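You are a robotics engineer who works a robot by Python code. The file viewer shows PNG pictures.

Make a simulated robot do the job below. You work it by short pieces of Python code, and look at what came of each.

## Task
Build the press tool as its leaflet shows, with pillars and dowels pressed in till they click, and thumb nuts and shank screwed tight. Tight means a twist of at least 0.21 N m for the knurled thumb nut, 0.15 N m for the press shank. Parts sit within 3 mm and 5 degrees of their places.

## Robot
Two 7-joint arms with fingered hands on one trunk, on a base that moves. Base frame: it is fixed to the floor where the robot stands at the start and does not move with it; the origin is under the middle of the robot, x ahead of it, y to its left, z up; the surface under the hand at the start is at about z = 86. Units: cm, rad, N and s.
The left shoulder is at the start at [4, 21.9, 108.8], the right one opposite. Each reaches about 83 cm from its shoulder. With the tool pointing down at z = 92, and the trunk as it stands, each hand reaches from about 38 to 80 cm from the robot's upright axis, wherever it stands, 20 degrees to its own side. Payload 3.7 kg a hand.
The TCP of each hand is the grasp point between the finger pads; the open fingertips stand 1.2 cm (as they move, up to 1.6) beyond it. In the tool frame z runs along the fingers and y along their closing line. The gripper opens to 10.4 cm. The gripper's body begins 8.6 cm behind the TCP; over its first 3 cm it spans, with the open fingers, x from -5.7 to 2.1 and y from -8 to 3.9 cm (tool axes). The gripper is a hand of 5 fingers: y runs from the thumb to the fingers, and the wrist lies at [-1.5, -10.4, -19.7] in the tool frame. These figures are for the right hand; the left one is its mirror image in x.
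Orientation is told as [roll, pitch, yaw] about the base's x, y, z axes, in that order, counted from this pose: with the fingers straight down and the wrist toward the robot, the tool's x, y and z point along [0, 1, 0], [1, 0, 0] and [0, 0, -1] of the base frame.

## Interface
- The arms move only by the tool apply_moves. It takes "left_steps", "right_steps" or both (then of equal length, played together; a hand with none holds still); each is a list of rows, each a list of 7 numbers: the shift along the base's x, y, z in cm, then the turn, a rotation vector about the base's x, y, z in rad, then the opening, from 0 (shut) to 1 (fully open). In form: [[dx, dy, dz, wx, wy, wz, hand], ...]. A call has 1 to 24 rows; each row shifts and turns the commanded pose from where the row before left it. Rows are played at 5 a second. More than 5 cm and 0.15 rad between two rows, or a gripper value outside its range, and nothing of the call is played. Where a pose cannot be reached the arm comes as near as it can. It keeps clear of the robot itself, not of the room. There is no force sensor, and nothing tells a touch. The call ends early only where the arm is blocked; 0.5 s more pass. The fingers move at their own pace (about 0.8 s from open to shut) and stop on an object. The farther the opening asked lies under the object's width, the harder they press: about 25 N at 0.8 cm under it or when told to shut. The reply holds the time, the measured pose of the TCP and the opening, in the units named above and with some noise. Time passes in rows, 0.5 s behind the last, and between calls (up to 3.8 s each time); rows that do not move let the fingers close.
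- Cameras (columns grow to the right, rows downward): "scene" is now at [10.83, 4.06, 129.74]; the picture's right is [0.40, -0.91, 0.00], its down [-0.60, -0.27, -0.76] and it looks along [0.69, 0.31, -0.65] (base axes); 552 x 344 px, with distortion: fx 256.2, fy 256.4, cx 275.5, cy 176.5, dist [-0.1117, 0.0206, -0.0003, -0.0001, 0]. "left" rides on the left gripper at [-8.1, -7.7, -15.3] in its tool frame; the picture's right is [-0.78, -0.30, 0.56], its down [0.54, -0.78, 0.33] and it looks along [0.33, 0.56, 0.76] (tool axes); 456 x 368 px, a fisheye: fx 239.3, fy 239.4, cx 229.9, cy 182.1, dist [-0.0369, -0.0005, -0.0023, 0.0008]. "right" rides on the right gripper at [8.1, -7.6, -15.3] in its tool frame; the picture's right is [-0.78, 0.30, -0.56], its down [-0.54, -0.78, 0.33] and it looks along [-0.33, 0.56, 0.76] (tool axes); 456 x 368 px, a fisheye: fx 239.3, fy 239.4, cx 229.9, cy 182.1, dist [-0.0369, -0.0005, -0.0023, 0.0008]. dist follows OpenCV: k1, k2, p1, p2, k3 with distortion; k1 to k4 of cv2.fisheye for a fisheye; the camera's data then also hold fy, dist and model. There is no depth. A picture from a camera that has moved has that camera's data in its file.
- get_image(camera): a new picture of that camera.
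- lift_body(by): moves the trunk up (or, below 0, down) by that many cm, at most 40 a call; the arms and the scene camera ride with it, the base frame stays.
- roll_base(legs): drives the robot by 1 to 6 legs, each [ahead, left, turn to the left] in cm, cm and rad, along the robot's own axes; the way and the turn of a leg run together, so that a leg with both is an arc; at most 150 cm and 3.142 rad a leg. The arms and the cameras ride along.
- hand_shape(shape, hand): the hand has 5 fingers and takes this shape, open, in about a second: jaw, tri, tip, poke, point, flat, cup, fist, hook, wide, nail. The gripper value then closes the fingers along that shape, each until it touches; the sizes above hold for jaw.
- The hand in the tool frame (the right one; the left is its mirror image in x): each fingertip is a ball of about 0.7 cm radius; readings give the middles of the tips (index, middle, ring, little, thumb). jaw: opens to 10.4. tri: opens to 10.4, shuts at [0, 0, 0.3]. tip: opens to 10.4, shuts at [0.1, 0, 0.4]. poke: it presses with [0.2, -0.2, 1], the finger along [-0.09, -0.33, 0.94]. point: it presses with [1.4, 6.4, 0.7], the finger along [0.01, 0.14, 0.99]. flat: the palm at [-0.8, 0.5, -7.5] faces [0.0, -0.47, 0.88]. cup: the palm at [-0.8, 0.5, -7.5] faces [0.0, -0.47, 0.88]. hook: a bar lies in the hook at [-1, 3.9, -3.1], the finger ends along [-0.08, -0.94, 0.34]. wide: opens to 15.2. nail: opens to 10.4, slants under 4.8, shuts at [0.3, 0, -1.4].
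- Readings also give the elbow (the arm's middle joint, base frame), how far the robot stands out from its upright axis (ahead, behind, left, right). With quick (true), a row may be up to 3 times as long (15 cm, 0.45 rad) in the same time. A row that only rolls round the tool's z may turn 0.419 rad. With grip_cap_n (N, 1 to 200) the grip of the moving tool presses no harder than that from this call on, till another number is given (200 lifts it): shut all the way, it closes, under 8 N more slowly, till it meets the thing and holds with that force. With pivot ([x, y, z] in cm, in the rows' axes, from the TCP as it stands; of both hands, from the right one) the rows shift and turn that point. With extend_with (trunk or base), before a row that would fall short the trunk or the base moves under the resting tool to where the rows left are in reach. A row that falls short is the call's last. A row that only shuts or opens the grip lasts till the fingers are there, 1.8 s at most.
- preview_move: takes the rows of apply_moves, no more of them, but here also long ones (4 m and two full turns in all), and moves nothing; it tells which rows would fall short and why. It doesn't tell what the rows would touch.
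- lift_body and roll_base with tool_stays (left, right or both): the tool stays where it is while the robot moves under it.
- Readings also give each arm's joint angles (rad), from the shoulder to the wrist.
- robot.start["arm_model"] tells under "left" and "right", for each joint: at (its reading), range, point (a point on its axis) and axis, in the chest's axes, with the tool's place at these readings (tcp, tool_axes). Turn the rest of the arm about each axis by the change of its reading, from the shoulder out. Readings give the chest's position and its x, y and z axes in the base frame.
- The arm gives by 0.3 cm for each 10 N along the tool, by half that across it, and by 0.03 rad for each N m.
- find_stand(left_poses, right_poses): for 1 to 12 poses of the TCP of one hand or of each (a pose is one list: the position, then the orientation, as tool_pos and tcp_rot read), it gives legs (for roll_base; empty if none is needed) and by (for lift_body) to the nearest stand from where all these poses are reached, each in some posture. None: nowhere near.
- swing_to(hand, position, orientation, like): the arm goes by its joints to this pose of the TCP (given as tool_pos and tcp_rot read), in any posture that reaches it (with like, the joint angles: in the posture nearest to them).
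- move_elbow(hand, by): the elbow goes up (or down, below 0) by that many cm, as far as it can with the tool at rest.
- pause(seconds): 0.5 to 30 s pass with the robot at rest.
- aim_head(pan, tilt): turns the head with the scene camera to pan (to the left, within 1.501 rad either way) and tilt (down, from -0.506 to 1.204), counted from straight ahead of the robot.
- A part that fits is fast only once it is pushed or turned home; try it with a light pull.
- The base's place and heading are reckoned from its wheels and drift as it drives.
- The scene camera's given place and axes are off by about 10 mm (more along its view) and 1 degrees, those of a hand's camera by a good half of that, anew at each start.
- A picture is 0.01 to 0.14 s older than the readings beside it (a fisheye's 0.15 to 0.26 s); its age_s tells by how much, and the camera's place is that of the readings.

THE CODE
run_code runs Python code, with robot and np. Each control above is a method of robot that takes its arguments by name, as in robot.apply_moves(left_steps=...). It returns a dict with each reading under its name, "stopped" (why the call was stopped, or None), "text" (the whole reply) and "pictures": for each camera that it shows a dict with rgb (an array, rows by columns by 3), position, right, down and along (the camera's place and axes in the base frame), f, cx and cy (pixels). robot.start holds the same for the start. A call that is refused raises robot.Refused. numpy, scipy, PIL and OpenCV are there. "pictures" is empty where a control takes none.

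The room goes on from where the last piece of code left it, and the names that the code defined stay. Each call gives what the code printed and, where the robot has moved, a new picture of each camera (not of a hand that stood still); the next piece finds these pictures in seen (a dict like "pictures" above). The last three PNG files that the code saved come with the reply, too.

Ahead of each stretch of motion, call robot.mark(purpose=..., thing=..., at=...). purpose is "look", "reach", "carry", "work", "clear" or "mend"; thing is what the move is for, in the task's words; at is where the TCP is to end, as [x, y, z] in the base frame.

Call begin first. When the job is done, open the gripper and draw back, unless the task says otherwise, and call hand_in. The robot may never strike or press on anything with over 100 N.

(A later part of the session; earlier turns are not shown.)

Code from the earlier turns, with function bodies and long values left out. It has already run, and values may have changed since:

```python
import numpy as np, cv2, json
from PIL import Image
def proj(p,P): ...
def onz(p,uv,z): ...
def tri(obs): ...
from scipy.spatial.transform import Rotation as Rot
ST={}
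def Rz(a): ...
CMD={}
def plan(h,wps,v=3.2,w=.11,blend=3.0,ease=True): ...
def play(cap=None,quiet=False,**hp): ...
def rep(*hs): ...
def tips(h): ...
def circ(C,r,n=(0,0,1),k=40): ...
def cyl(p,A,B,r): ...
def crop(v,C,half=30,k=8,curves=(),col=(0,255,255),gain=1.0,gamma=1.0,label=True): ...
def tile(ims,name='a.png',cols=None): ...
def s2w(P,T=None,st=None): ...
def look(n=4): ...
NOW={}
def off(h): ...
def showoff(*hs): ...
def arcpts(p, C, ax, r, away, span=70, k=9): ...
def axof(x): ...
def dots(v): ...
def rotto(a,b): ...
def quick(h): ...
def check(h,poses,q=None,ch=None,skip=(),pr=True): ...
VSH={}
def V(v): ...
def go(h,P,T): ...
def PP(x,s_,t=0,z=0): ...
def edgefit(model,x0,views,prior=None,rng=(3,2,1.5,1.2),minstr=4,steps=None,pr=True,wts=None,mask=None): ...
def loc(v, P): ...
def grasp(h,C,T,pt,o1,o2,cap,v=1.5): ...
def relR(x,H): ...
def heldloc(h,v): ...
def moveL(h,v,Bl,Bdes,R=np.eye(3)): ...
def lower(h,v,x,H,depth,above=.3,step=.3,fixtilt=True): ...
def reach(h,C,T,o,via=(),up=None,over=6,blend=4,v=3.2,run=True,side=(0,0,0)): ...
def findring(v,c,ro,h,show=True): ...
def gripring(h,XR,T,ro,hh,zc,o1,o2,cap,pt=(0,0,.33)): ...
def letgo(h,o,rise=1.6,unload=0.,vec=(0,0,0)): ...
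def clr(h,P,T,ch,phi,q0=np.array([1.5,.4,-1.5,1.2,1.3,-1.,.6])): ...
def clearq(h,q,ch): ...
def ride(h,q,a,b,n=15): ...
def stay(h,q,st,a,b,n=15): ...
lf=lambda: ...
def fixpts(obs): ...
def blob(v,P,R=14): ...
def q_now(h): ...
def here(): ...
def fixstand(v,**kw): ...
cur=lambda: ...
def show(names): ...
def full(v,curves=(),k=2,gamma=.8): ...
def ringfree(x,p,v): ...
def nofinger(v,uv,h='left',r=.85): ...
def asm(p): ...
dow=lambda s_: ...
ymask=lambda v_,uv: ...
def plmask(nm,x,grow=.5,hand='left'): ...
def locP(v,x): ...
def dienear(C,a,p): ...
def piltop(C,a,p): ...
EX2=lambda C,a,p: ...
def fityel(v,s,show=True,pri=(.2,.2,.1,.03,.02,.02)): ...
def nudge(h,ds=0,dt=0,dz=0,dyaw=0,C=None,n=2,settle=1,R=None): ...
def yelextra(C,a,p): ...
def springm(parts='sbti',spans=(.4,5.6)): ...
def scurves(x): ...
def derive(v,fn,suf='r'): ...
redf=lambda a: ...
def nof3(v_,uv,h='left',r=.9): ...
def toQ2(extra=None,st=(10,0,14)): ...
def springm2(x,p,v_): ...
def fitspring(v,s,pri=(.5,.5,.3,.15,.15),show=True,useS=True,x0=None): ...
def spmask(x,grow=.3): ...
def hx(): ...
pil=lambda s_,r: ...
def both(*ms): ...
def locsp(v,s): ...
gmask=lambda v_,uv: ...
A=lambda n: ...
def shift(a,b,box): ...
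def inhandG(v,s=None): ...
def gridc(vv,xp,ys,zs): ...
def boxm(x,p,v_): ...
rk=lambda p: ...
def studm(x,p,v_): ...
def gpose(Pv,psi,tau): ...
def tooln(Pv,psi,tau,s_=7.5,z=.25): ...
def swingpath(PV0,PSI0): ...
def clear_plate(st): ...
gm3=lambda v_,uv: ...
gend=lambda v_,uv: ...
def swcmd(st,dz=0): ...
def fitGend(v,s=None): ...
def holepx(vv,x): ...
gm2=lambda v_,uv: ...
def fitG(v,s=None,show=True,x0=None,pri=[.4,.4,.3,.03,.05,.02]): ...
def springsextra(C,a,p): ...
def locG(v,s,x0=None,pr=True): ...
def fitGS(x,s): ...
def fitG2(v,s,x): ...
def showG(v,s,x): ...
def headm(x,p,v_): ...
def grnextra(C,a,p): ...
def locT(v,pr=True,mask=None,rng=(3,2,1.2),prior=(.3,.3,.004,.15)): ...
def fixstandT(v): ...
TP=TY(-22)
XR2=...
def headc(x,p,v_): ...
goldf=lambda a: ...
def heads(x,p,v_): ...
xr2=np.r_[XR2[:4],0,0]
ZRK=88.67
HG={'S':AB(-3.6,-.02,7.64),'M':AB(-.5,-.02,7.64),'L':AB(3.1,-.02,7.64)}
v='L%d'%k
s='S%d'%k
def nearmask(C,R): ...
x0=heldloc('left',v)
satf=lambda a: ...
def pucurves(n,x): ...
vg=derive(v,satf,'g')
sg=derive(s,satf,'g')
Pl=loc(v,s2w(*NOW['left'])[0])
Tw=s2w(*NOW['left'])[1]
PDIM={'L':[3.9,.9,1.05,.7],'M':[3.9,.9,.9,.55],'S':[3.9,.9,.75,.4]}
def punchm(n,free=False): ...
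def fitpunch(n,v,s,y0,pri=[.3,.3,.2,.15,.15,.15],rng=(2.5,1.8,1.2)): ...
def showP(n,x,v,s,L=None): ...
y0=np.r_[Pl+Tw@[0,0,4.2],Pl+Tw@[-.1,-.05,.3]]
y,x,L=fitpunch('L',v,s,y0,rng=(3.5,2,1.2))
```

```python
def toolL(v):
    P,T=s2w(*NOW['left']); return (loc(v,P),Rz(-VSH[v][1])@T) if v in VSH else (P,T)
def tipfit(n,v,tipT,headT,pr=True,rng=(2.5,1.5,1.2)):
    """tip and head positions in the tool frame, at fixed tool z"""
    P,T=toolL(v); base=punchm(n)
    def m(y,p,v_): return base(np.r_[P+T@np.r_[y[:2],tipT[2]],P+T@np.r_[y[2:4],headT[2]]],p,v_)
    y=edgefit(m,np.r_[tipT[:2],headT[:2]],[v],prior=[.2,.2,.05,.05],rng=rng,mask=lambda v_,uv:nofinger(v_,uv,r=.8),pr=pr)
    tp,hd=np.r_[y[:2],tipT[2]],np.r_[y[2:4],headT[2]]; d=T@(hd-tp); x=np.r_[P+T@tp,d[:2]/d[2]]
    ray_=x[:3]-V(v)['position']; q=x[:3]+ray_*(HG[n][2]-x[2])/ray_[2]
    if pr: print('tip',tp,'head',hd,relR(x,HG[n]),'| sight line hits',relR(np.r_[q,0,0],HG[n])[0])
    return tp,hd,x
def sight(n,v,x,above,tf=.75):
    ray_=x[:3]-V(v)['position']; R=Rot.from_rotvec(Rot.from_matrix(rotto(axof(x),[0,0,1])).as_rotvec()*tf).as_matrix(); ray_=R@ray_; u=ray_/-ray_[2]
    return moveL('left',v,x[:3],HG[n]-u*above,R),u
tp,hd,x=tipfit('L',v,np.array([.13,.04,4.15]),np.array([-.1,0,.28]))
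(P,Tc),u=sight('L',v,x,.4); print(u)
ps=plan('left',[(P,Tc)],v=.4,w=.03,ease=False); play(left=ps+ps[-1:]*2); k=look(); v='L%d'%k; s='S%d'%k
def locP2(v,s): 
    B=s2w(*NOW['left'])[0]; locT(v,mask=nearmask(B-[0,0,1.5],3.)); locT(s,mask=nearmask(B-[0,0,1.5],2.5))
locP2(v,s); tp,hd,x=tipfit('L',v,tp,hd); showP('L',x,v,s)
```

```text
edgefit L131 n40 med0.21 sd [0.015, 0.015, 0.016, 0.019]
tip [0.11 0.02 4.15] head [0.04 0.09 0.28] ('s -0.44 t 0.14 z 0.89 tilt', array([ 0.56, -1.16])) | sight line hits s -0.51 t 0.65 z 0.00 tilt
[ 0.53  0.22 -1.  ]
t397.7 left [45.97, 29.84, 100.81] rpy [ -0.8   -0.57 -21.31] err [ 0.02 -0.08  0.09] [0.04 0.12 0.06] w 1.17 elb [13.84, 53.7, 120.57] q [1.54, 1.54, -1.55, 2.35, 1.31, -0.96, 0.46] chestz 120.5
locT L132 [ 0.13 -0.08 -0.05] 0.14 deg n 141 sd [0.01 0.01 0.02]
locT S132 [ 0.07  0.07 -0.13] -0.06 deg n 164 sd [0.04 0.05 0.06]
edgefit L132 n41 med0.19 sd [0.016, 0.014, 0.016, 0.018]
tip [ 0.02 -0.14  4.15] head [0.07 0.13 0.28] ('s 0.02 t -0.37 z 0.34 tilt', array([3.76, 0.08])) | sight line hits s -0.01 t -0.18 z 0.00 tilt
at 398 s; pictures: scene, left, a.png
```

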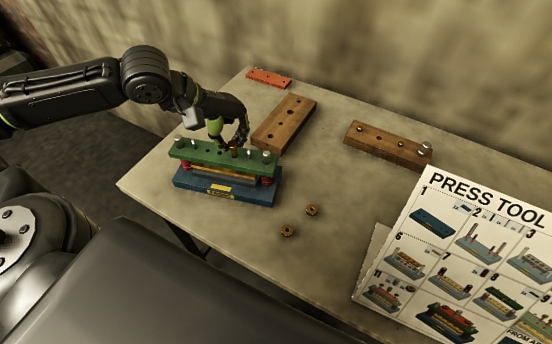

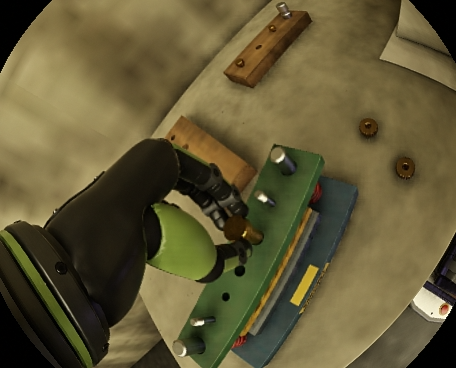

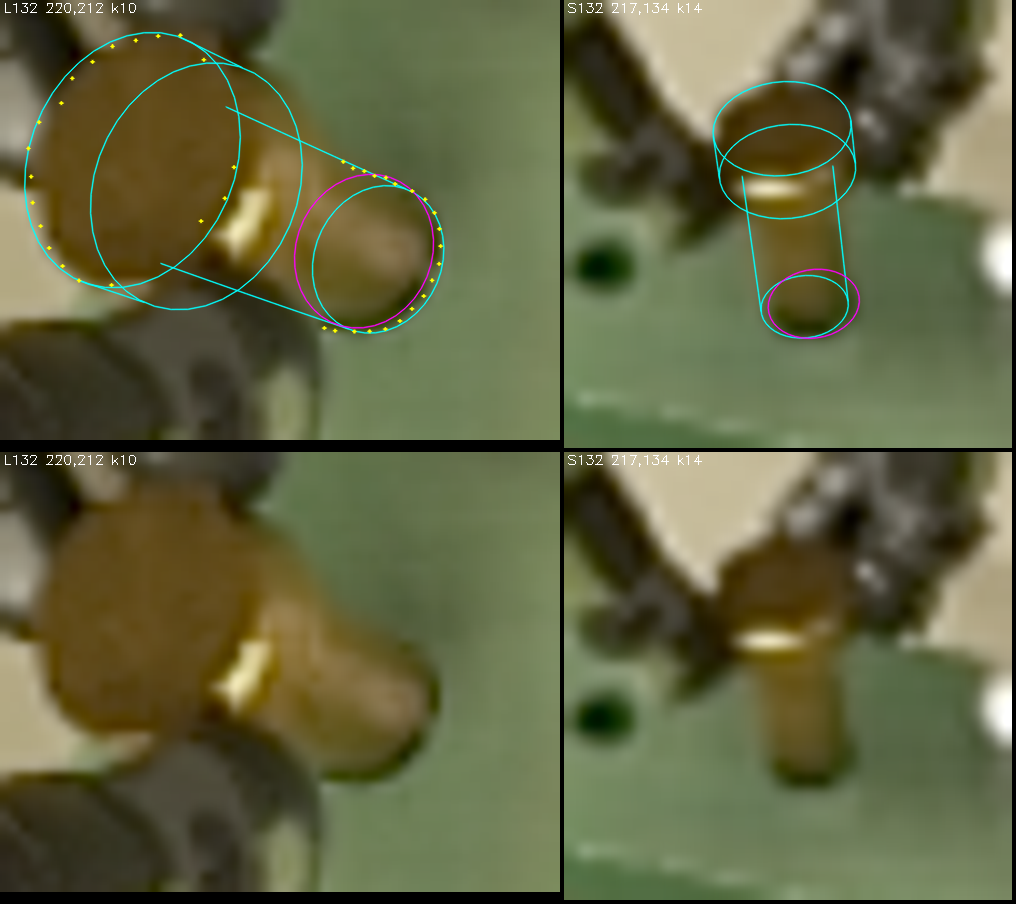

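```python
TIP=np.array([.11,.02,4.15]); HEAD=np.array([.0,.05,.28])
def tipx(v,tp,hd):
    P,T=toolL(v); d=T@(hd-tp); return np.r_[P+T@tp,d[:2]/d[2]]
def enter(n,v,x,extra=.08,depth=.7):
    ray_=x[:3]-V(v)['position']; u=ray_/-ray_[2]; q=x[:3]+u*(x[2]-HG[n][2]); print('before',relR(x,HG[n]),'hit',relR(np.r_[q,0,0],HG[n])[0])
    h0=x[2]-HG[n][2]; ps=[]
    for pt in(HG[n]-u*h0*.55,HG[n]-u*.05,HG[n]+u*extra,HG[n]+u*extra*.7-[0,0,depth*.45],HG[n]+u*extra*.3-[0,0,depth]):
        ps.append(moveL('left',v,x[:3],pt)+(0.,))
    e0=off('left')[0].copy(); play(left=ps+ps[-1:]*2,quiet=True); k=look(); print('give',off('left')[0]-e0,'w',ST['left_grip_width']); return 'L%d'%k,'S%d'%k
vprev=v; v,s=enter('L',v,tipx(v,TIP,HEAD)); locP2(v,s); x=tipx(v,TIP,HEAD); print(relR(x,HG['L'])); print('head shift px',shift(vprev,v,(224,216,246,240)))
edgefit.tg={}; showP('L',x,v,s)
```

```text
before ('s 0.05 t -0.19 z 0.34 tilt', array([-0.45, -0.82])) hit s 0.02 t 0.01 z 0.00 tilt
give [0.09 0.06 0.05] w 1.17
locT L133 [ 0.09 -0.07  0.01] 0.03 deg n 143 sd [0.01 0.01 0.02]
locT S133 [ 0.08  0.08 -0.15] -0.05 deg n 162 sd [0.04 0.05 0.07]
('s -0.02 t 0.16 z -0.74 tilt', array([-0.52, -0.92]))
head shift px [-0.16  0.08]
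at 399 s; pictures: scene, left, a.png
```

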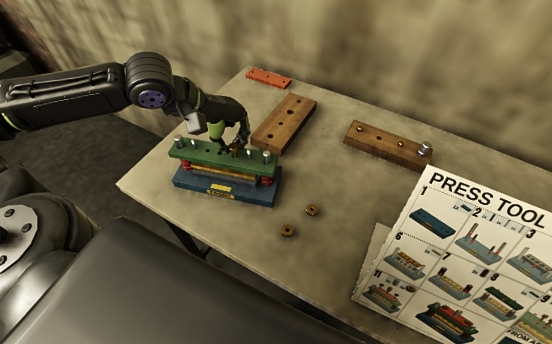

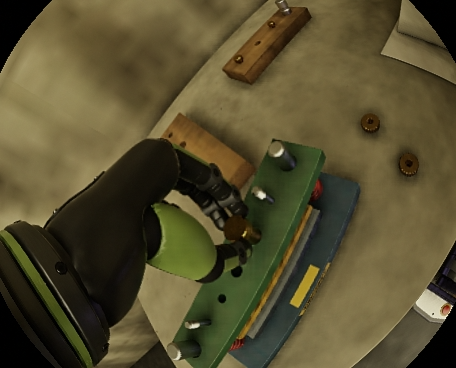

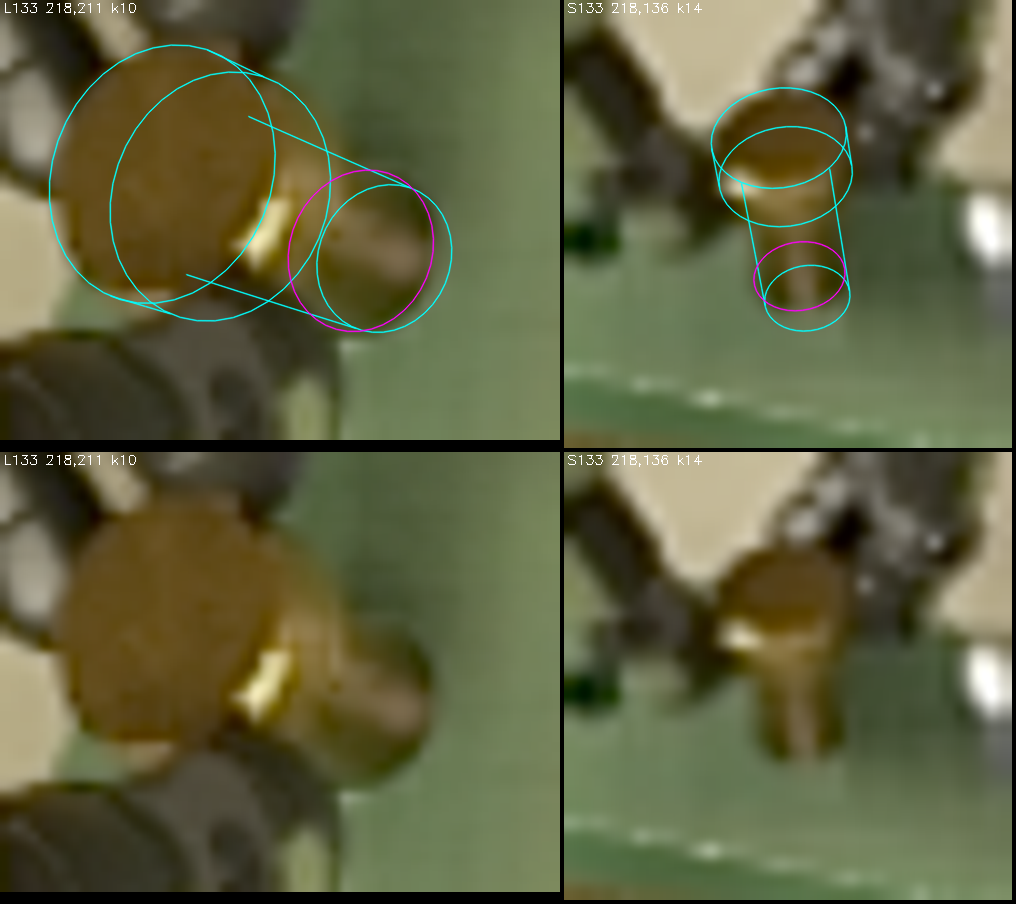

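```python
def seatpunch(n,v,x,nextC=None,o=.3):
    P,T=CMD['left']; Pl=toolL(v)[0]; d=Pl[2]-HG[n][2]-1.42; dd=(HG[n]-x[:3])*[.7,.7,0]; e0=off('left')[0].copy()
    NP=go('left',nextC,TP) if nextC is not None else None
    play(left=[(P+dd*min(1,(i+1)/2)-[0,0,d*(i+1)/4],T,0.) for i in range(4)],quiet=True); quick('left'); print('down %.2f give'%d,off('left')[0]-e0)
    robot.mark(purpose='clear',thing={'L':'large','M':'medium','S':'small'}[n]+' punch',at=list(CMD['left'][0]+[0,0,5]))
    P,T=CMD['left']; play(left=[(P,T,o*.75),(P,T,o),(P+[0,0,1],T,o),(P+[0,0,2.8],T,o),(P+[.5,0,4.3],T,o)],quiet=True); k=look(); v='L%d'%k; s='S%d'%k
    locP2(v,s); xx=np.r_[HG[n]-[0,0,3.0],0,0]
    tile([crop(v,HG[n]+[0,0,.5],(24,22),10,lambda p:cyl(p,HG[n],HG[n]+[0,0,.9],PDIM[n][2]),gamma=.55),crop(v,HG[n]+[0,0,.5],(24,22),10,gamma=.55),crop(s,HG[n]+[0,0,.5],(16,16),14,lambda p:cyl(p,HG[n],HG[n]+[0,0,.9],PDIM[n][2]),gamma=.6)])
    return v,s
v,s=seatpunch('L',v,x,o=.32)
```

```text
down 1.99 give [ 0.02  0.15 -0.03]
locT L134 [0.08 0.06 0.1 ] 0.01 deg n 151 sd [0.01 0.01 0.02]
locT S134 [ 0.07  0.08 -0.14] -0.07 deg n 165 sd [0.04 0.05 0.07]
at 403 s; pictures: scene, left, a.png
```

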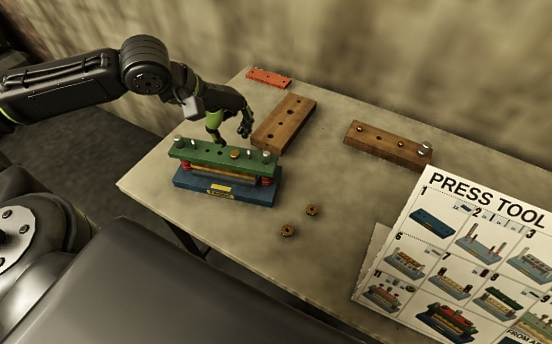

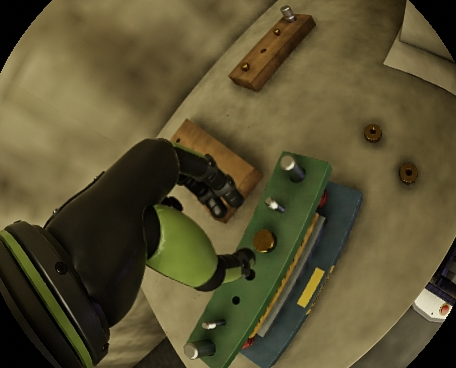

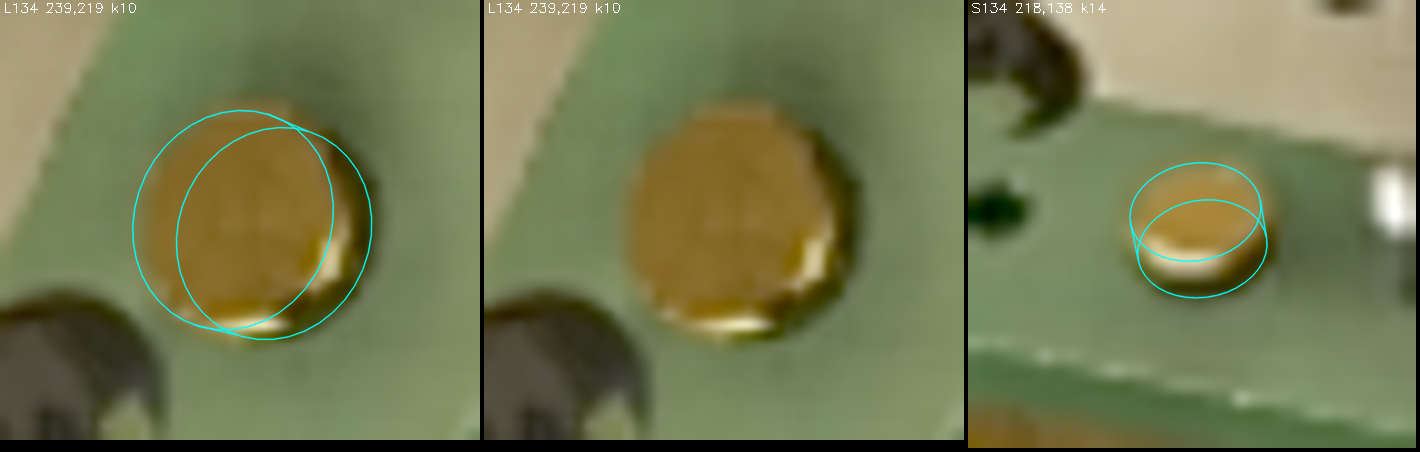

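```python
PDIM={'L':[3.9,.65,1.1,.7],'M':[3.9,.65,.95,.55],'S':[3.9,.65,.8,.4]}; GFREE=[1,2]
def reachpunch(n,c,o):
    robot.mark(purpose='reach',thing={'L':'large','M':'medium','S':'small'}[n]+' punch',at=[float(c[0]),float(c[1]),90.2])
    P,Tc=go('left',np.r_[c[:2],93.6],TP); P0=CMD['left'][0]
    ps=plan('left',[(P0+[4,-1,2.2],Tc,o),(P+[-4,3,6],Tc,o),(P,Tc,o)],v=3.2,blend=[3,4]); ps+=ps[-1:]; check('left',ps); play(left=ps); k=look(); showoff('left'); v='L%d'%k
    x=edgefit(boxm,XR2,[v],prior=[.3,.3,.2,.01,.001,.001],rng=(4,2,1.5),mask=lambda v_,uv:(uv[:,1]<200)|(uv[:,0]>265)|(uv[:,1]>300)); print('rack',x[:3],np.degrees(x[3]))
    cc=PP(np.r_[x[:4],0,0],{'M':-9,'L':-3,'S':3,'shank':9}[n]); top=cc+[0,0,1.25]
    y=edgefit(lambda y,p,v_:[arcpts(p,np.r_[y[:2],top[2]-.08],np.array([0,0,1.]),PDIM[n][2],(lambda d:d/np.linalg.norm(d))((top-p['position'])*[1,1,0]),100,17)],top[:2],[v],prior=[.2,.2],rng=(3,2,1.2)); print('hole',cc,'head',y)
    tile([crop(v,top,(24,22),10,lambda p:cyl(p,np.r_[y,top[2]],np.r_[y,top[2]-.65],PDIM[n][2])+dots(v),gamma=.55),crop(v,top,(24,22),10,gamma=.55)])
    return cc,y
cc,y=reachpunch('M',PP(xr2,-9),.31)
```

```text
left 16 rows; clear: leaf 15.1(cam,9) | margin 0.21 j4 | end q [ 1.43  0.27 -1.54  0.97  1.25 -0.87  0.35] phi 87 elb [ 43.  30. 116.] miss 0.0
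t406.6 left [77.2, 9.07, 93.56] rpy [ -0.23  -0.29 -21.26] err [ 0.09 -0.2  -0.21] [-0.22 -0.06  0.16] w 3.05 elb [43.26, 30.56, 116.78] q [1.42, 0.27, -1.55, 0.98, 1.24, -0.85, 0.36] chestz 121.27
left cam-derived [77.18  9.28 93.46] [ -0.14  -0.1  -21.31] minus cmd [ 0.07  0.01 -0.31] [-0.08  0.08  0.11]
edgefit L135 n30 med0.10 sd [0.021, 0.047, 0.048, 0.001, 0.001, 0.001]
rack [77.12 -0.08 88.59] 0.7949078975758825
edgefit L135 n17 med0.24 sd [0.015, 0.016]
hole [77.    8.92 88.59] head [77.11  9.18]
at 407 s; pictures: scene, left, a.png
```

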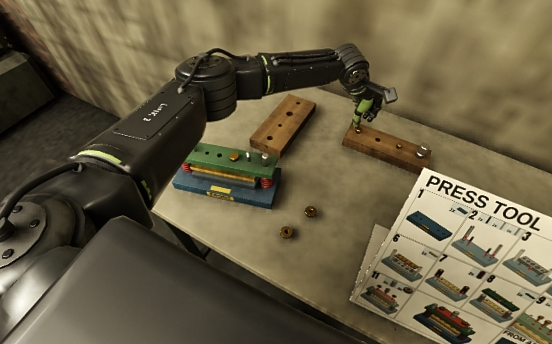

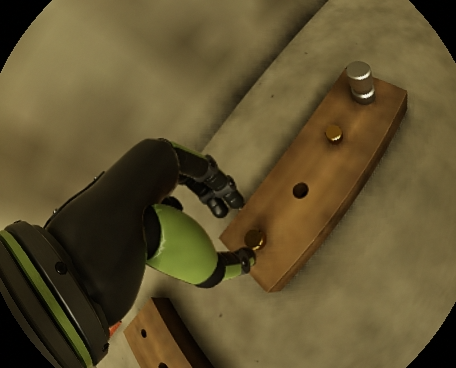

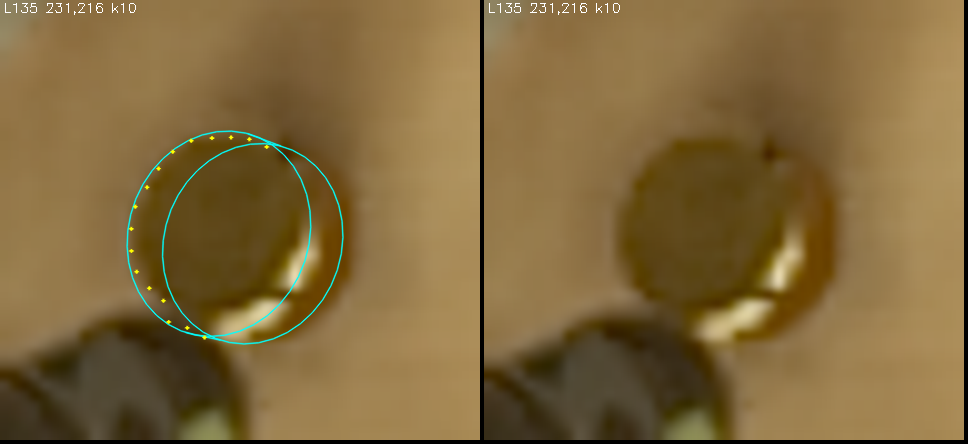

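```python
k=look(); v='L%d'%k; showoff('left'); rep('left')
top=np.array([77.1,9.13,ZRK+1.25])
tile([crop(v,top,(40,36),7,lambda p:cyl(p,top,top-[0,0,.65],.95)+dots(v),gamma=.55),crop(v,top,(40,36),7,gamma=.55)])
Image.fromarray(V('S%d'%k)['rgb'].astype(np.uint8)).resize((1104,688),Image.BICUBIC).save('b.png')
Image.fromarray(V(v)['rgb'].astype(np.uint8)).resize((912,736),Image.BICUBIC).save('c.png')
```

```text
left cam-derived [77.18  9.28 93.46] [ -0.14  -0.1  -21.31] minus cmd [ 0.07  0.01 -0.31] [-0.08  0.08  0.11]
t406.6 left [77.2, 9.07, 93.56] rpy [ -0.23  -0.29 -21.26] err [ 0.09 -0.2  -0.21] [-0.22 -0.06  0.16] w 3.05 elb [43.26, 30.56, 116.78] q [1.42, 0.27, -1.55, 0.98, 1.24, -0.85, 0.36] chestz 121.27
at 407 s; pictures: a.png, b.png, c.png
```

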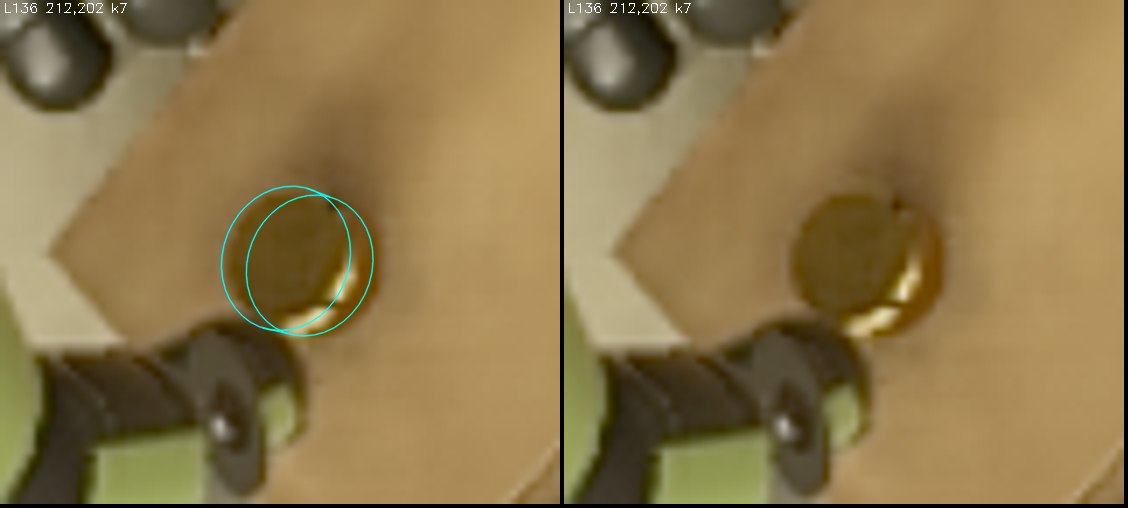

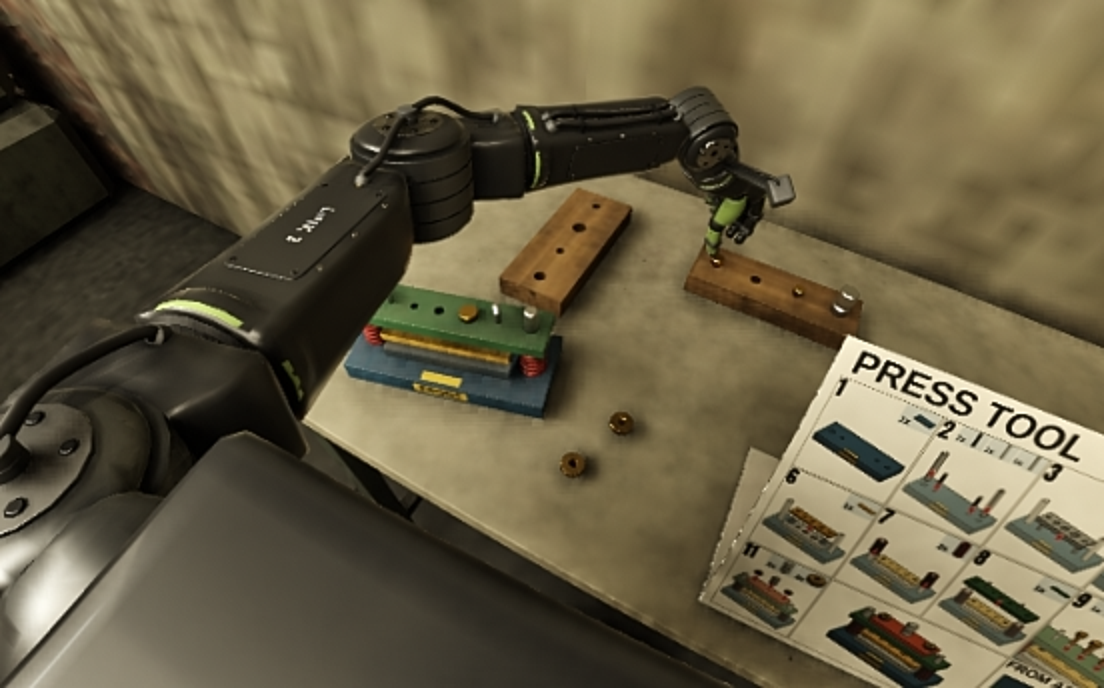

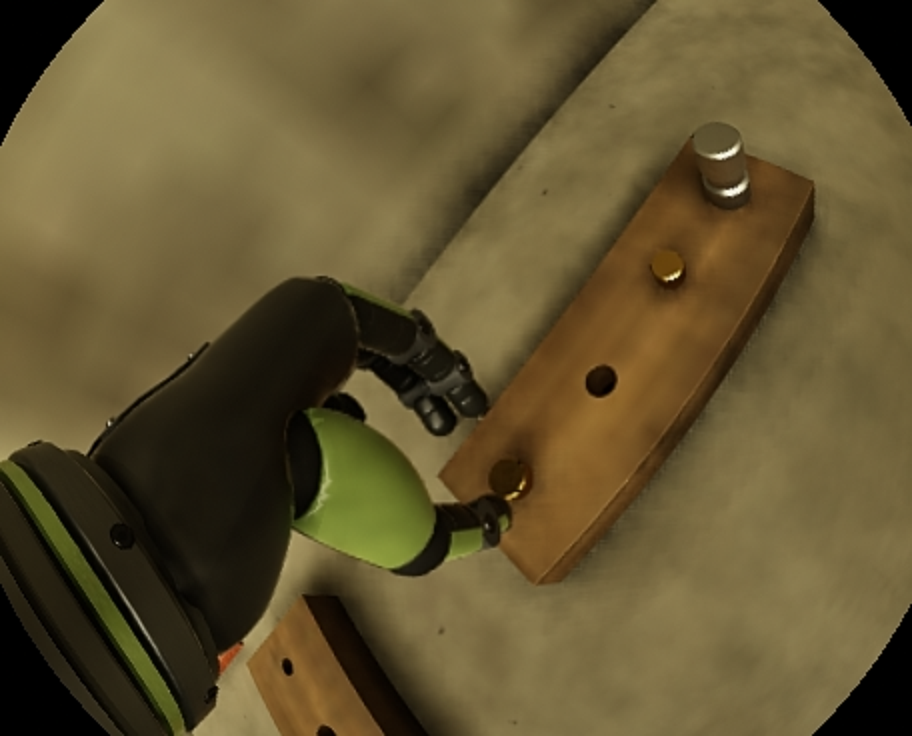

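```python
robot.mark(purpose='reach',thing='medium punch',at=[77.1,9.1,90.1])
c=np.array([77.08,9.09,ZRK+1.02])
vs=grasp('left',c,TP,(0,0,.37),.3,.28,7); v=vs[0]
top=np.array([77.1,9.1,ZRK+1.25])
tile([crop(v,top,(40,36),7,lambda p:cyl(p,top,top-[0,0,.65],.95)+dots(v),gamma=.55),crop(v,top,(40,36),7,gamma=.55)])
```

```text
t408.7 left [77.06, 9.48, 90.43] rpy [ -0.23  -0.29 -21.26] err [ 0.08 -0.06  0.06] [-0.4  -0.1   0.23] w 1.62 elb [43.04, 30.42, 114.91] q [1.36, 0.26, -1.55, 0.95, 1.22, -0.8, 0.35] chestz 121.28
left tri [[-0.94, 1.31, 0.52], [0.81, 1.35, 0.42], [2.52, -0.64, -5.46], [3.62, -0.8, -6.02], [0.01, -1.73, 0.25]]
left cam-derived [77.15  9.47 90.31] [ -0.13  -0.35 -21.35] minus cmd [ 0.16 -0.08 -0.06] [-0.33 -0.2   0.13]
at 409 s; pictures: scene, left, a.png
```

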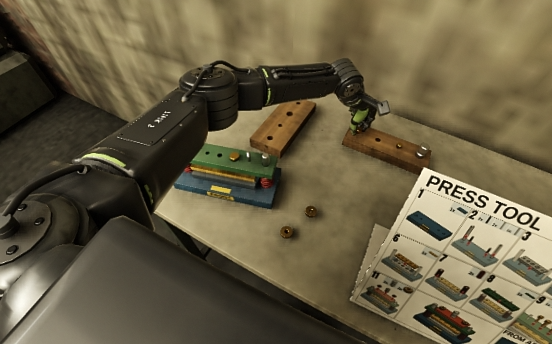

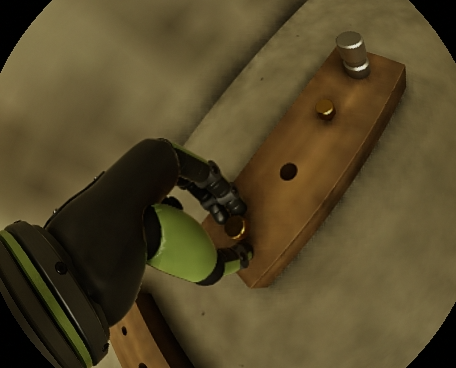

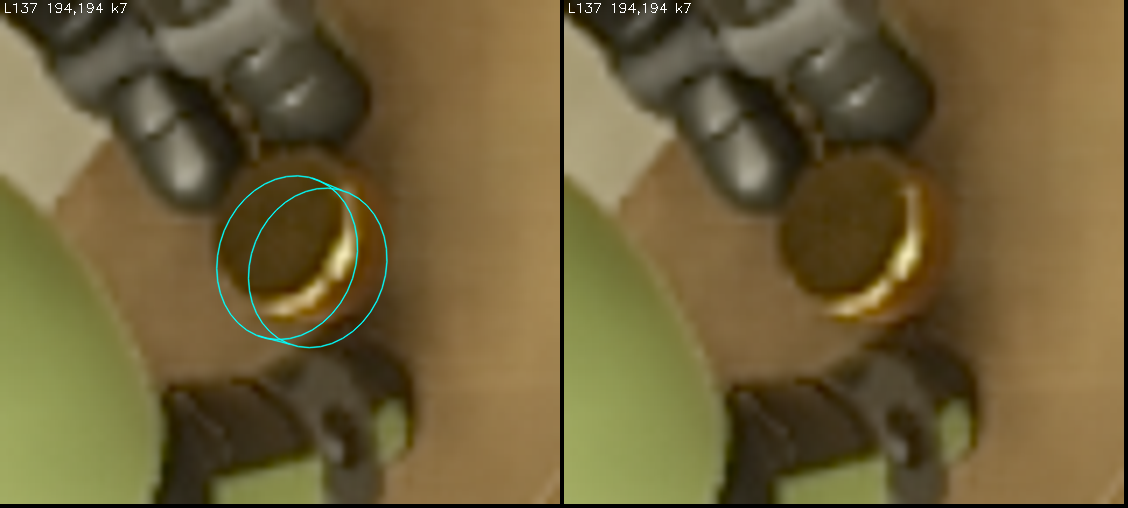

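```python
k=look(); v='L%d'%k; showoff('left')
P,T=s2w(*NOW['left']); print(P, T.T@(top-P))
x=edgefit(boxm,XR2,[v],prior=[.3,.3,.2,.01,.001,.001],rng=(4,2,1.5),mask=lambda v_,uv:(uv[:,1]<160)|(uv[:,0]>265)|(uv[:,1]>300)); print('rack',x[:3],np.degrees(x[3]),XR2)
hc=P+T@np.array([-.05,-.08,0.0])
tile([crop(v,top,(40,36),7,lambda p:cyl(p,hc,hc-[0,0,.65],.95)+dots(v),gamma=.55),crop(v,top,(40,36),7,gamma=.55)])
```

```text
left cam-derived [77.15  9.47 90.31] [ -0.13  -0.35 -21.35] minus cmd [ 0.16 -0.08 -0.06] [-0.33 -0.2   0.13]
[77.17  9.   90.31] [ 0.07 -0.11  0.39]
edgefit L138 n28 med0.10 sd [0.023, 0.054, 0.048, 0.001, 0.001, 0.001]
rack [77.33 -0.14 88.9 ] 0.6982469097736573 [77.32 -0.1  88.67  0.01 12.07  4.02]
at 409 s; pictures: a.png
```

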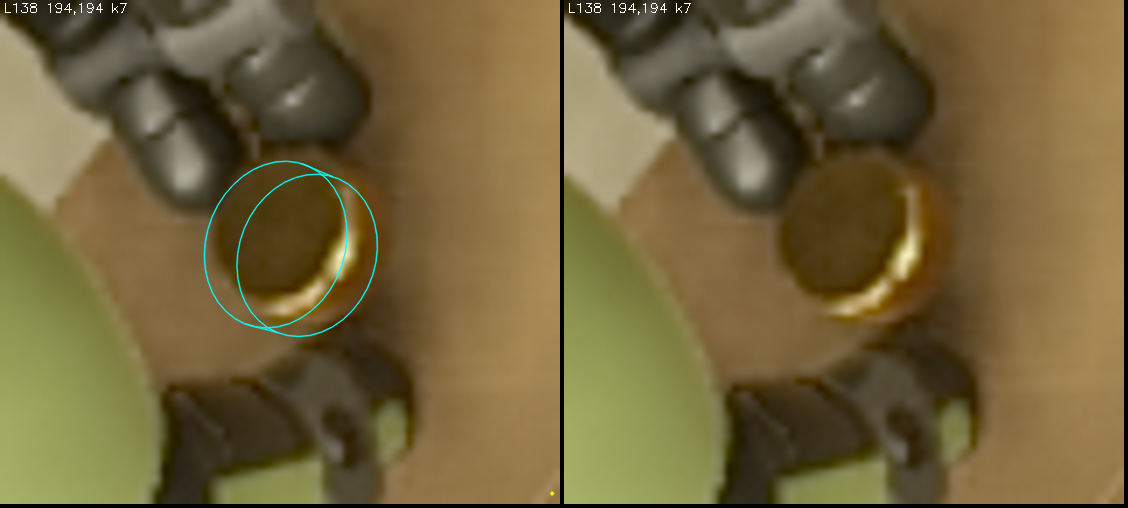

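```python
def liftcarry(n,c):
    nm={'L':'large','M':'medium','S':'small'}[n]+' punch'
    robot.mark(purpose='carry',thing=nm,at=[float(HG[n][0]),float(HG[n][1]),97.5])
    P,T=CMD['left']; play(left=[(P+[0,0,z],T,0.) for z in(0,0,.3,.8,1.5,2.3,3.1,3.8,4.3,4.3)],quiet=True); k=look(); v='L%d'%k; print('w',ST['left_grip_width']); showoff('left'); tips('left')
    Pw,Tw=s2w(*NOW['left']); hd=Pw+Tw@[0,0,.2]
    tile([crop(v,hd-[0,0,1.5],(40,36),7,lambda p:cyl(p,hd,hd-[0,0,.65],PDIM[n][2])+cyl(p,hd-[0,0,.65],hd-[0,0,3.9],PDIM[n][3]),gamma=.55),crop(v,hd-[0,0,1.5],(40,36),7,gamma=.55),crop('S%d'%k,hd-[0,0,1.5],(18,18),14,gamma=.6)])
    return v
v=liftcarry('M',c)
```

```text
w 1.05
left cam-derived [77.1   9.37 94.48] [ -0.1   -0.29 -21.26] minus cmd [ 0.11 -0.18 -0.18] [-0.28 -0.15  0.22]
left tri [[-0.91, 1.13, 0.49], [0.89, 1.02, 0.27], [2.56, -0.37, -6.63], [3.76, -0.59, -7.1], [0.06, -1.55, 0.25]]
at 411 s; pictures: scene, left, a.png
```

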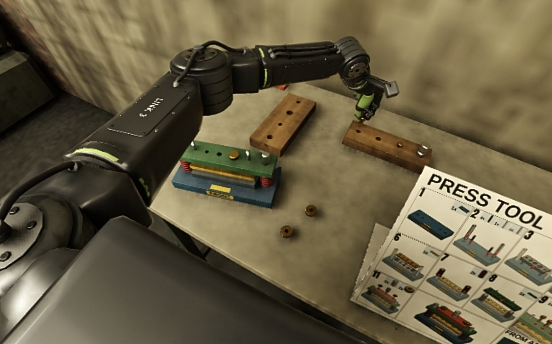

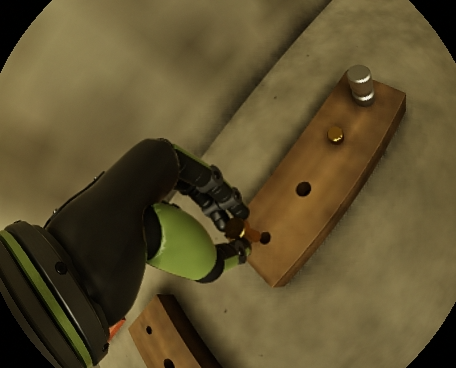

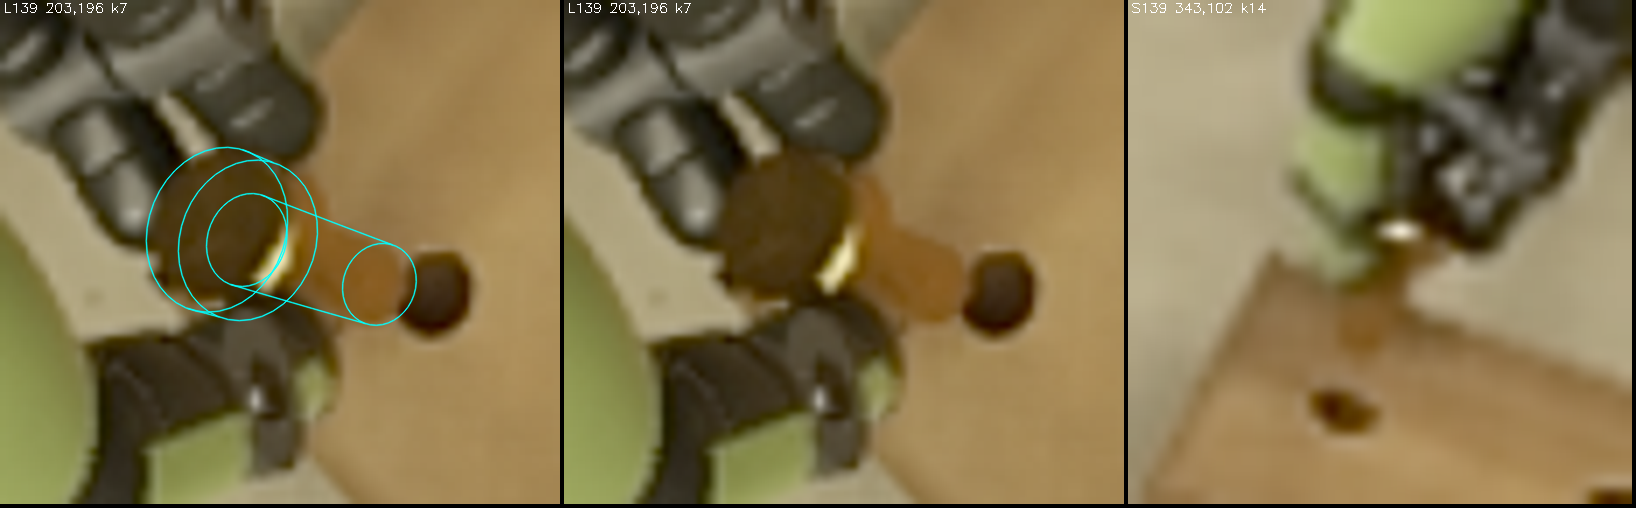

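```python
def carryp(n,tipT=(0.05,0,3.9)):
    Pw,Tw=s2w(*NOW['left']); P0=CMD['left'][0]
    P,Tc=go('left',HG[n]+[0,0,1.1]-TP@np.array(tipT),TP)
    ps=plan('left',[(P0+[-4,3,7],Tc,0.),(P+[4,-1,4.2],Tc,0.),(P+[0,0,2.5],Tc,0.),(P,Tc,0.)],v=2.8,blend=[4,3,1]); ps+=ps[-1:]*2; check('left',ps,skip=()); return ps
ps=carryp('M'); print(len(ps), ps[0][0], ps[-1][0])
```

```text
left 21 rows; clear: leaf 15.6(cam,2) | margin 0.21 j4 | end q [ 1.58  1.65 -1.57  2.3   1.42 -0.95  0.25] phi 90 elb [ 10.  53. 121.] miss 0.0
21 [76.57  9.85 95.38] [ 44.96  33.64 101.25]
at 411 s; pictures: none, as the robot has not moved
```

```python
play(left=ps); k=look(); v='L%d'%k; s='S%d'%k; showoff('left'); tips('left')
GFREE=[1]
locP2(v,s)
tp,hd,x=tipfit('M',v,np.array([0.05,0,3.9]),np.array([0,.05,.0]))
showP('M',x,v,s)
```

```text
t416.0 left [44.9, 33.52, 101.03] rpy [  0.11   0.06 -21.89] err [-0.06 -0.12 -0.22] [-0.15 -0.14 -0.28] w 1.06 elb [10.43, 53.57, 120.79] q [1.52, 1.64, -1.52, 2.31, 1.41, -0.94, 0.27] chestz 120.72
left cam-derived [ 45.01  33.47 100.83] [  0.17   0.17 -21.95] minus cmd [ 0.05 -0.17 -0.42] [-0.05 -0.05 -0.35]
left tri [[-0.97, 1.05, 0.37], [0.89, 1.02, 0.27], [2.56, -0.37, -6.63], [3.76, -0.59, -7.1], [0.05, -1.58, 0.27]]
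locT L140 [ 0.16 -0.08 -0.01] -0.08 deg n 124 sd [0.01 0.01 0.02]
locT S140 [ 0.09  0.12 -0.19] -0.07 deg n 147 sd [0.04 0.04 0.06]
edgefit L140 n45 med0.20 sd [0.015, 0.015, 0.012, 0.014]
tip [ 0.07 -0.03  3.9 ] head [-0.15 -0.05  0.  ] ('s -0.21 t -0.20 z 0.88 tilt', array([-1.35, -3.16])) | sight line hits s -0.29 t 0.30 z 0.00 tilt
at 416 s; pictures: scene, left, a.png
```

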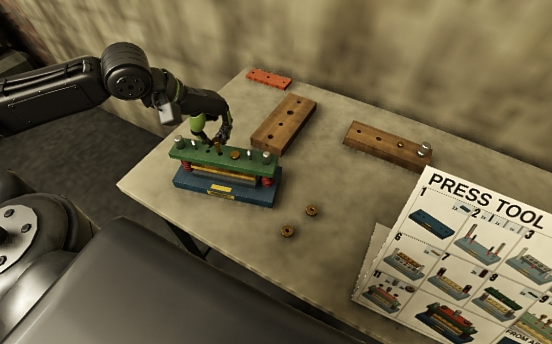

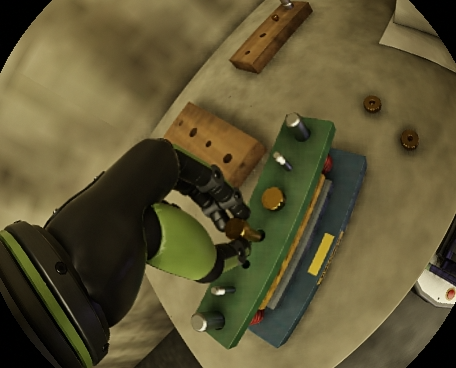

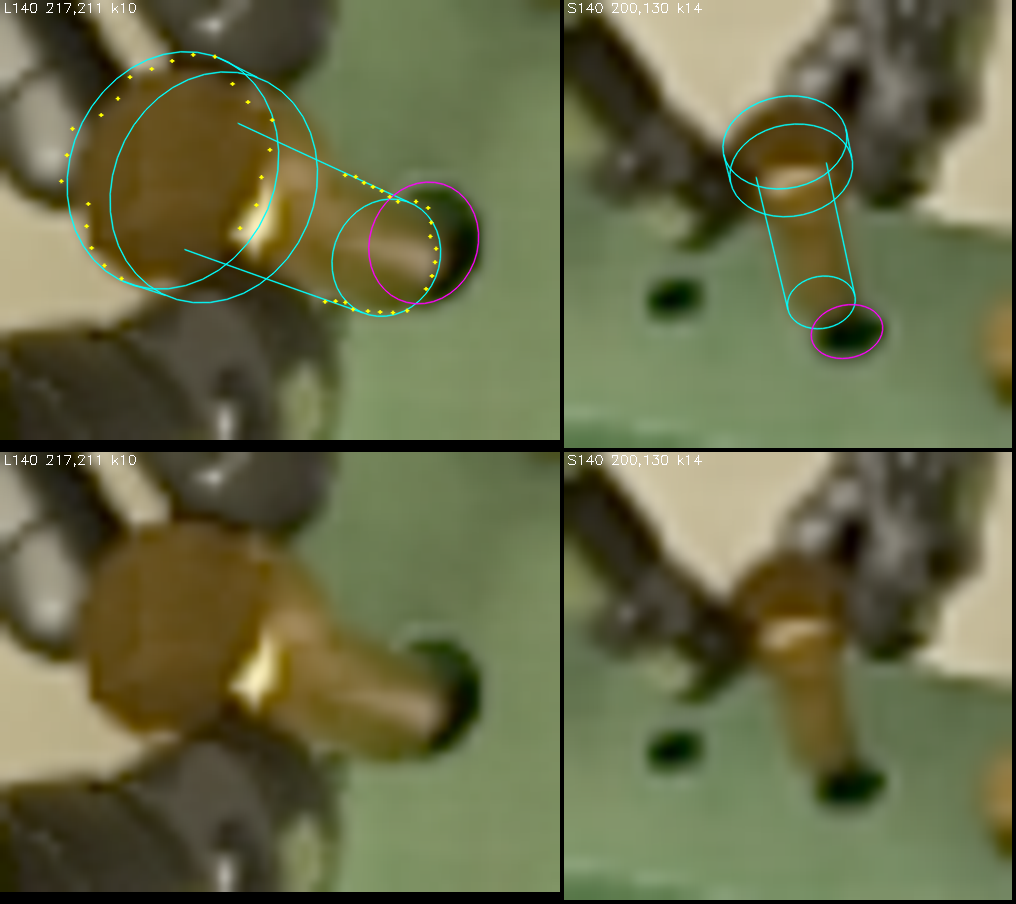

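```python
PDIM['M'][2]=.9
for zt in (3.9,4.05,4.2):
    tp,hd,x=tipfit('M',v,np.array([0.07,0,zt]),np.array([-.15,0,zt-3.9]))
    m=punchm('M'); xs=np.r_[x[:3],x[:3]+axof(x)*3.9]
    z=edgefit(lambda y,p,v_:[c_+np.r_[y[0]*np.array(p['right'])+y[1]*np.array(p['down'])] for c_ in m(xs,p,v_)],[0,0],[s],prior=[.3,.3],rng=(1.5,1.2)); print(zt,'scene shift',z)
tp,hd,x=tipfit('M',v,np.array([0.07,0,4.0]),np.array([-.15,0,.1]))
showP('M',x,v,s)
```

```text
edgefit L140 n44 med0.27 sd [0.015, 0.015, 0.014, 0.015]
tip [ 0.09 -0.03  3.9 ] head [-0.2  -0.06  0.  ] ('s -0.22 t -0.19 z 0.88 tilt', array([-1.95, -3.92])) | sight line hits s -0.29 t 0.32 z 0.00 tilt
edgefit S140 n42 med0.10 sd [0.017, 0.022]
3.9 scene shift [ 0.03 -0.07]
edgefit L140 n45 med0.28 sd [0.015, 0.015, 0.015, 0.016]
tip [0.15 0.02 4.05] head [-0.13 -0.    0.15] ('s -0.23 t -0.11 z 0.73 tilt', array([-1.87, -3.87])) | sight line hits s -0.29 t 0.31 z 0.00 tilt
edgefit S140 n42 med0.10 sd [0.017, 0.022]
4.05 scene shift [-0.01 -0.12]
edgefit L140 n44 med0.25 sd [0.015, 0.015, 0.015, 0.016]
tip [0.19 0.08 4.2 ] head [-0.01  0.03  0.3 ] ('s -0.23 t -0.04 z 0.58 tilt', array([-1.82, -2.69])) | sight line hits s -0.28 t 0.30 z 0.00 tilt
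edgefit S140 n42 med0.13 sd [0.017, 0.023]
4.2 scene shift [-0.04 -0.15]
edgefit L140 n45 med0.30 sd [0.015, 0.015, 0.015, 0.016]
tip [0.12 0.   4.  ] head [-0.15 -0.03  0.1 ] ('s -0.23 t -0.14 z 0.78 tilt', array([-1.87, -3.77])) | sight line hits s -0.29 t 0.31 z 0.00 tilt
at 416 s; pictures: a.png
```

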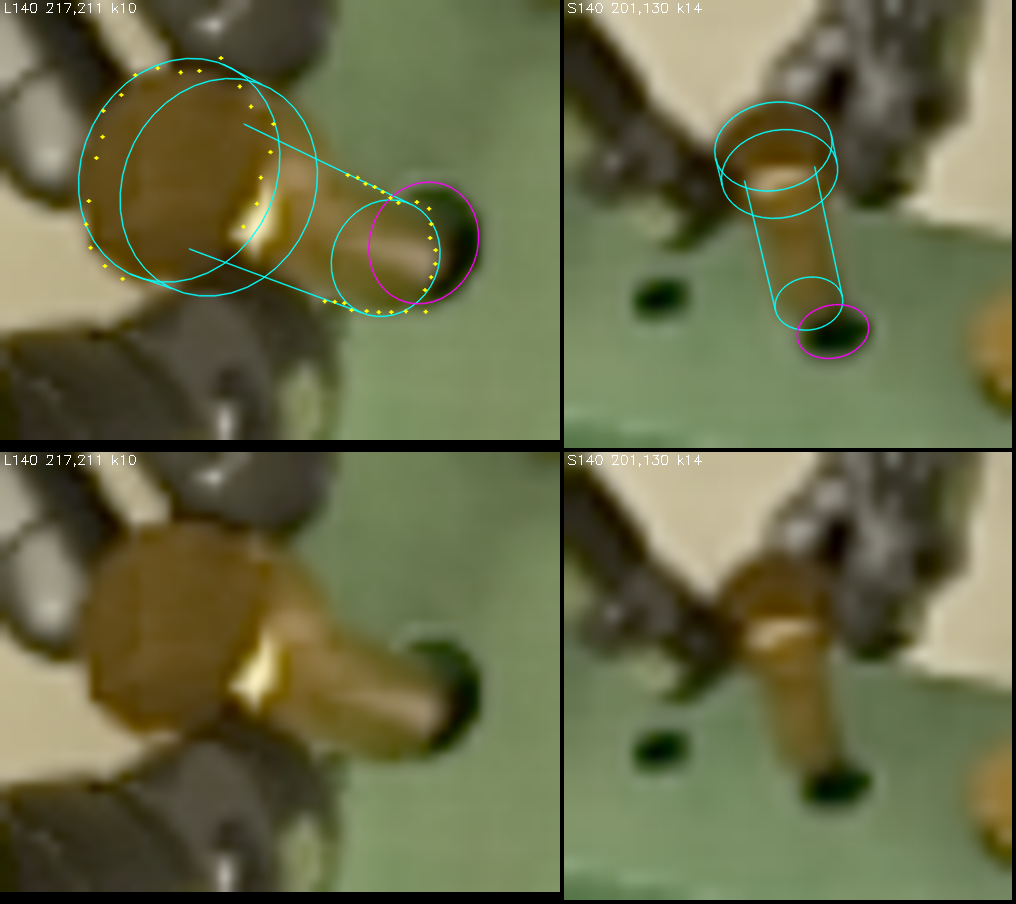

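```python
TIP,HEAD,x=tipfit('M',v,np.array([0.07,0,3.95]),np.array([-.15,0,.05]))
(P,Tc),u=sight('M',v,x,.4,tf=.7); print(P-CMD['left'][0],u)
ps=plan('left',[(P,Tc,0.)],v=.4,w=.04); ps+=ps[-1:]; play(left=ps); k=look(); v='L%d'%k; s='S%d'%k; tips('left')
locP2(v,s); x=tipx(v,TIP,HEAD); print(relR(x,HG['M']))
tp,hd,x2=tipfit('M',v,TIP,HEAD)
showP('M',x,v,s)
```

```text
edgefit L140 n44 med0.32 sd [0.015, 0.015, 0.015, 0.016]
tip [ 0.1  -0.01  3.95] head [-0.17 -0.05  0.05] ('s -0.22 t -0.17 z 0.83 tilt', array([-1.93, -3.75])) | sight line hits s -0.29 t 0.31 z 0.00 tilt
[ 0.12 -0.06 -0.43] [ 0.49  0.19 -1.  ]
t416.7 left [44.95, 33.33, 100.69] rpy [ -2.92   0.4  -21.89] err [-0.13 -0.25 -0.13] [-0.21 -0.01 -0.27] w 0.97 elb [10.56, 53.26, 121.01] q [1.51, 1.64, -1.52, 2.28, 1.48, -0.92, 0.23] chestz 120.72
left tri [[-0.79, 1.14, 0.42], [0.89, 1.02, 0.27], [2.56, -0.37, -6.63], [3.76, -0.59, -7.1], [0.05, -1.58, 0.27]]
locT L141 [ 0.14 -0.05  0.19] 0.17 deg n 126 sd [0.01 0.01 0.02]
locT S141 [ 0.09  0.1  -0.18] -0.05 deg n 146 sd [0.04 0.04 0.07]
('s 0.02 t -0.20 z 0.48 tilt', array([-0.43, -1.  ]))
edgefit L141 n46 med0.28 sd [0.014, 0.015, 0.014, 0.018]
tip [ 0.02 -0.15  3.95] head [-0.16 -0.08  0.05] ('s -0.01 t -0.36 z 0.49 tilt', array([ 1.55, -0.3 ])) | sight line hits s -0.03 t -0.11 z 0.00 tilt
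at 417 s; pictures: scene, left, a.png
```

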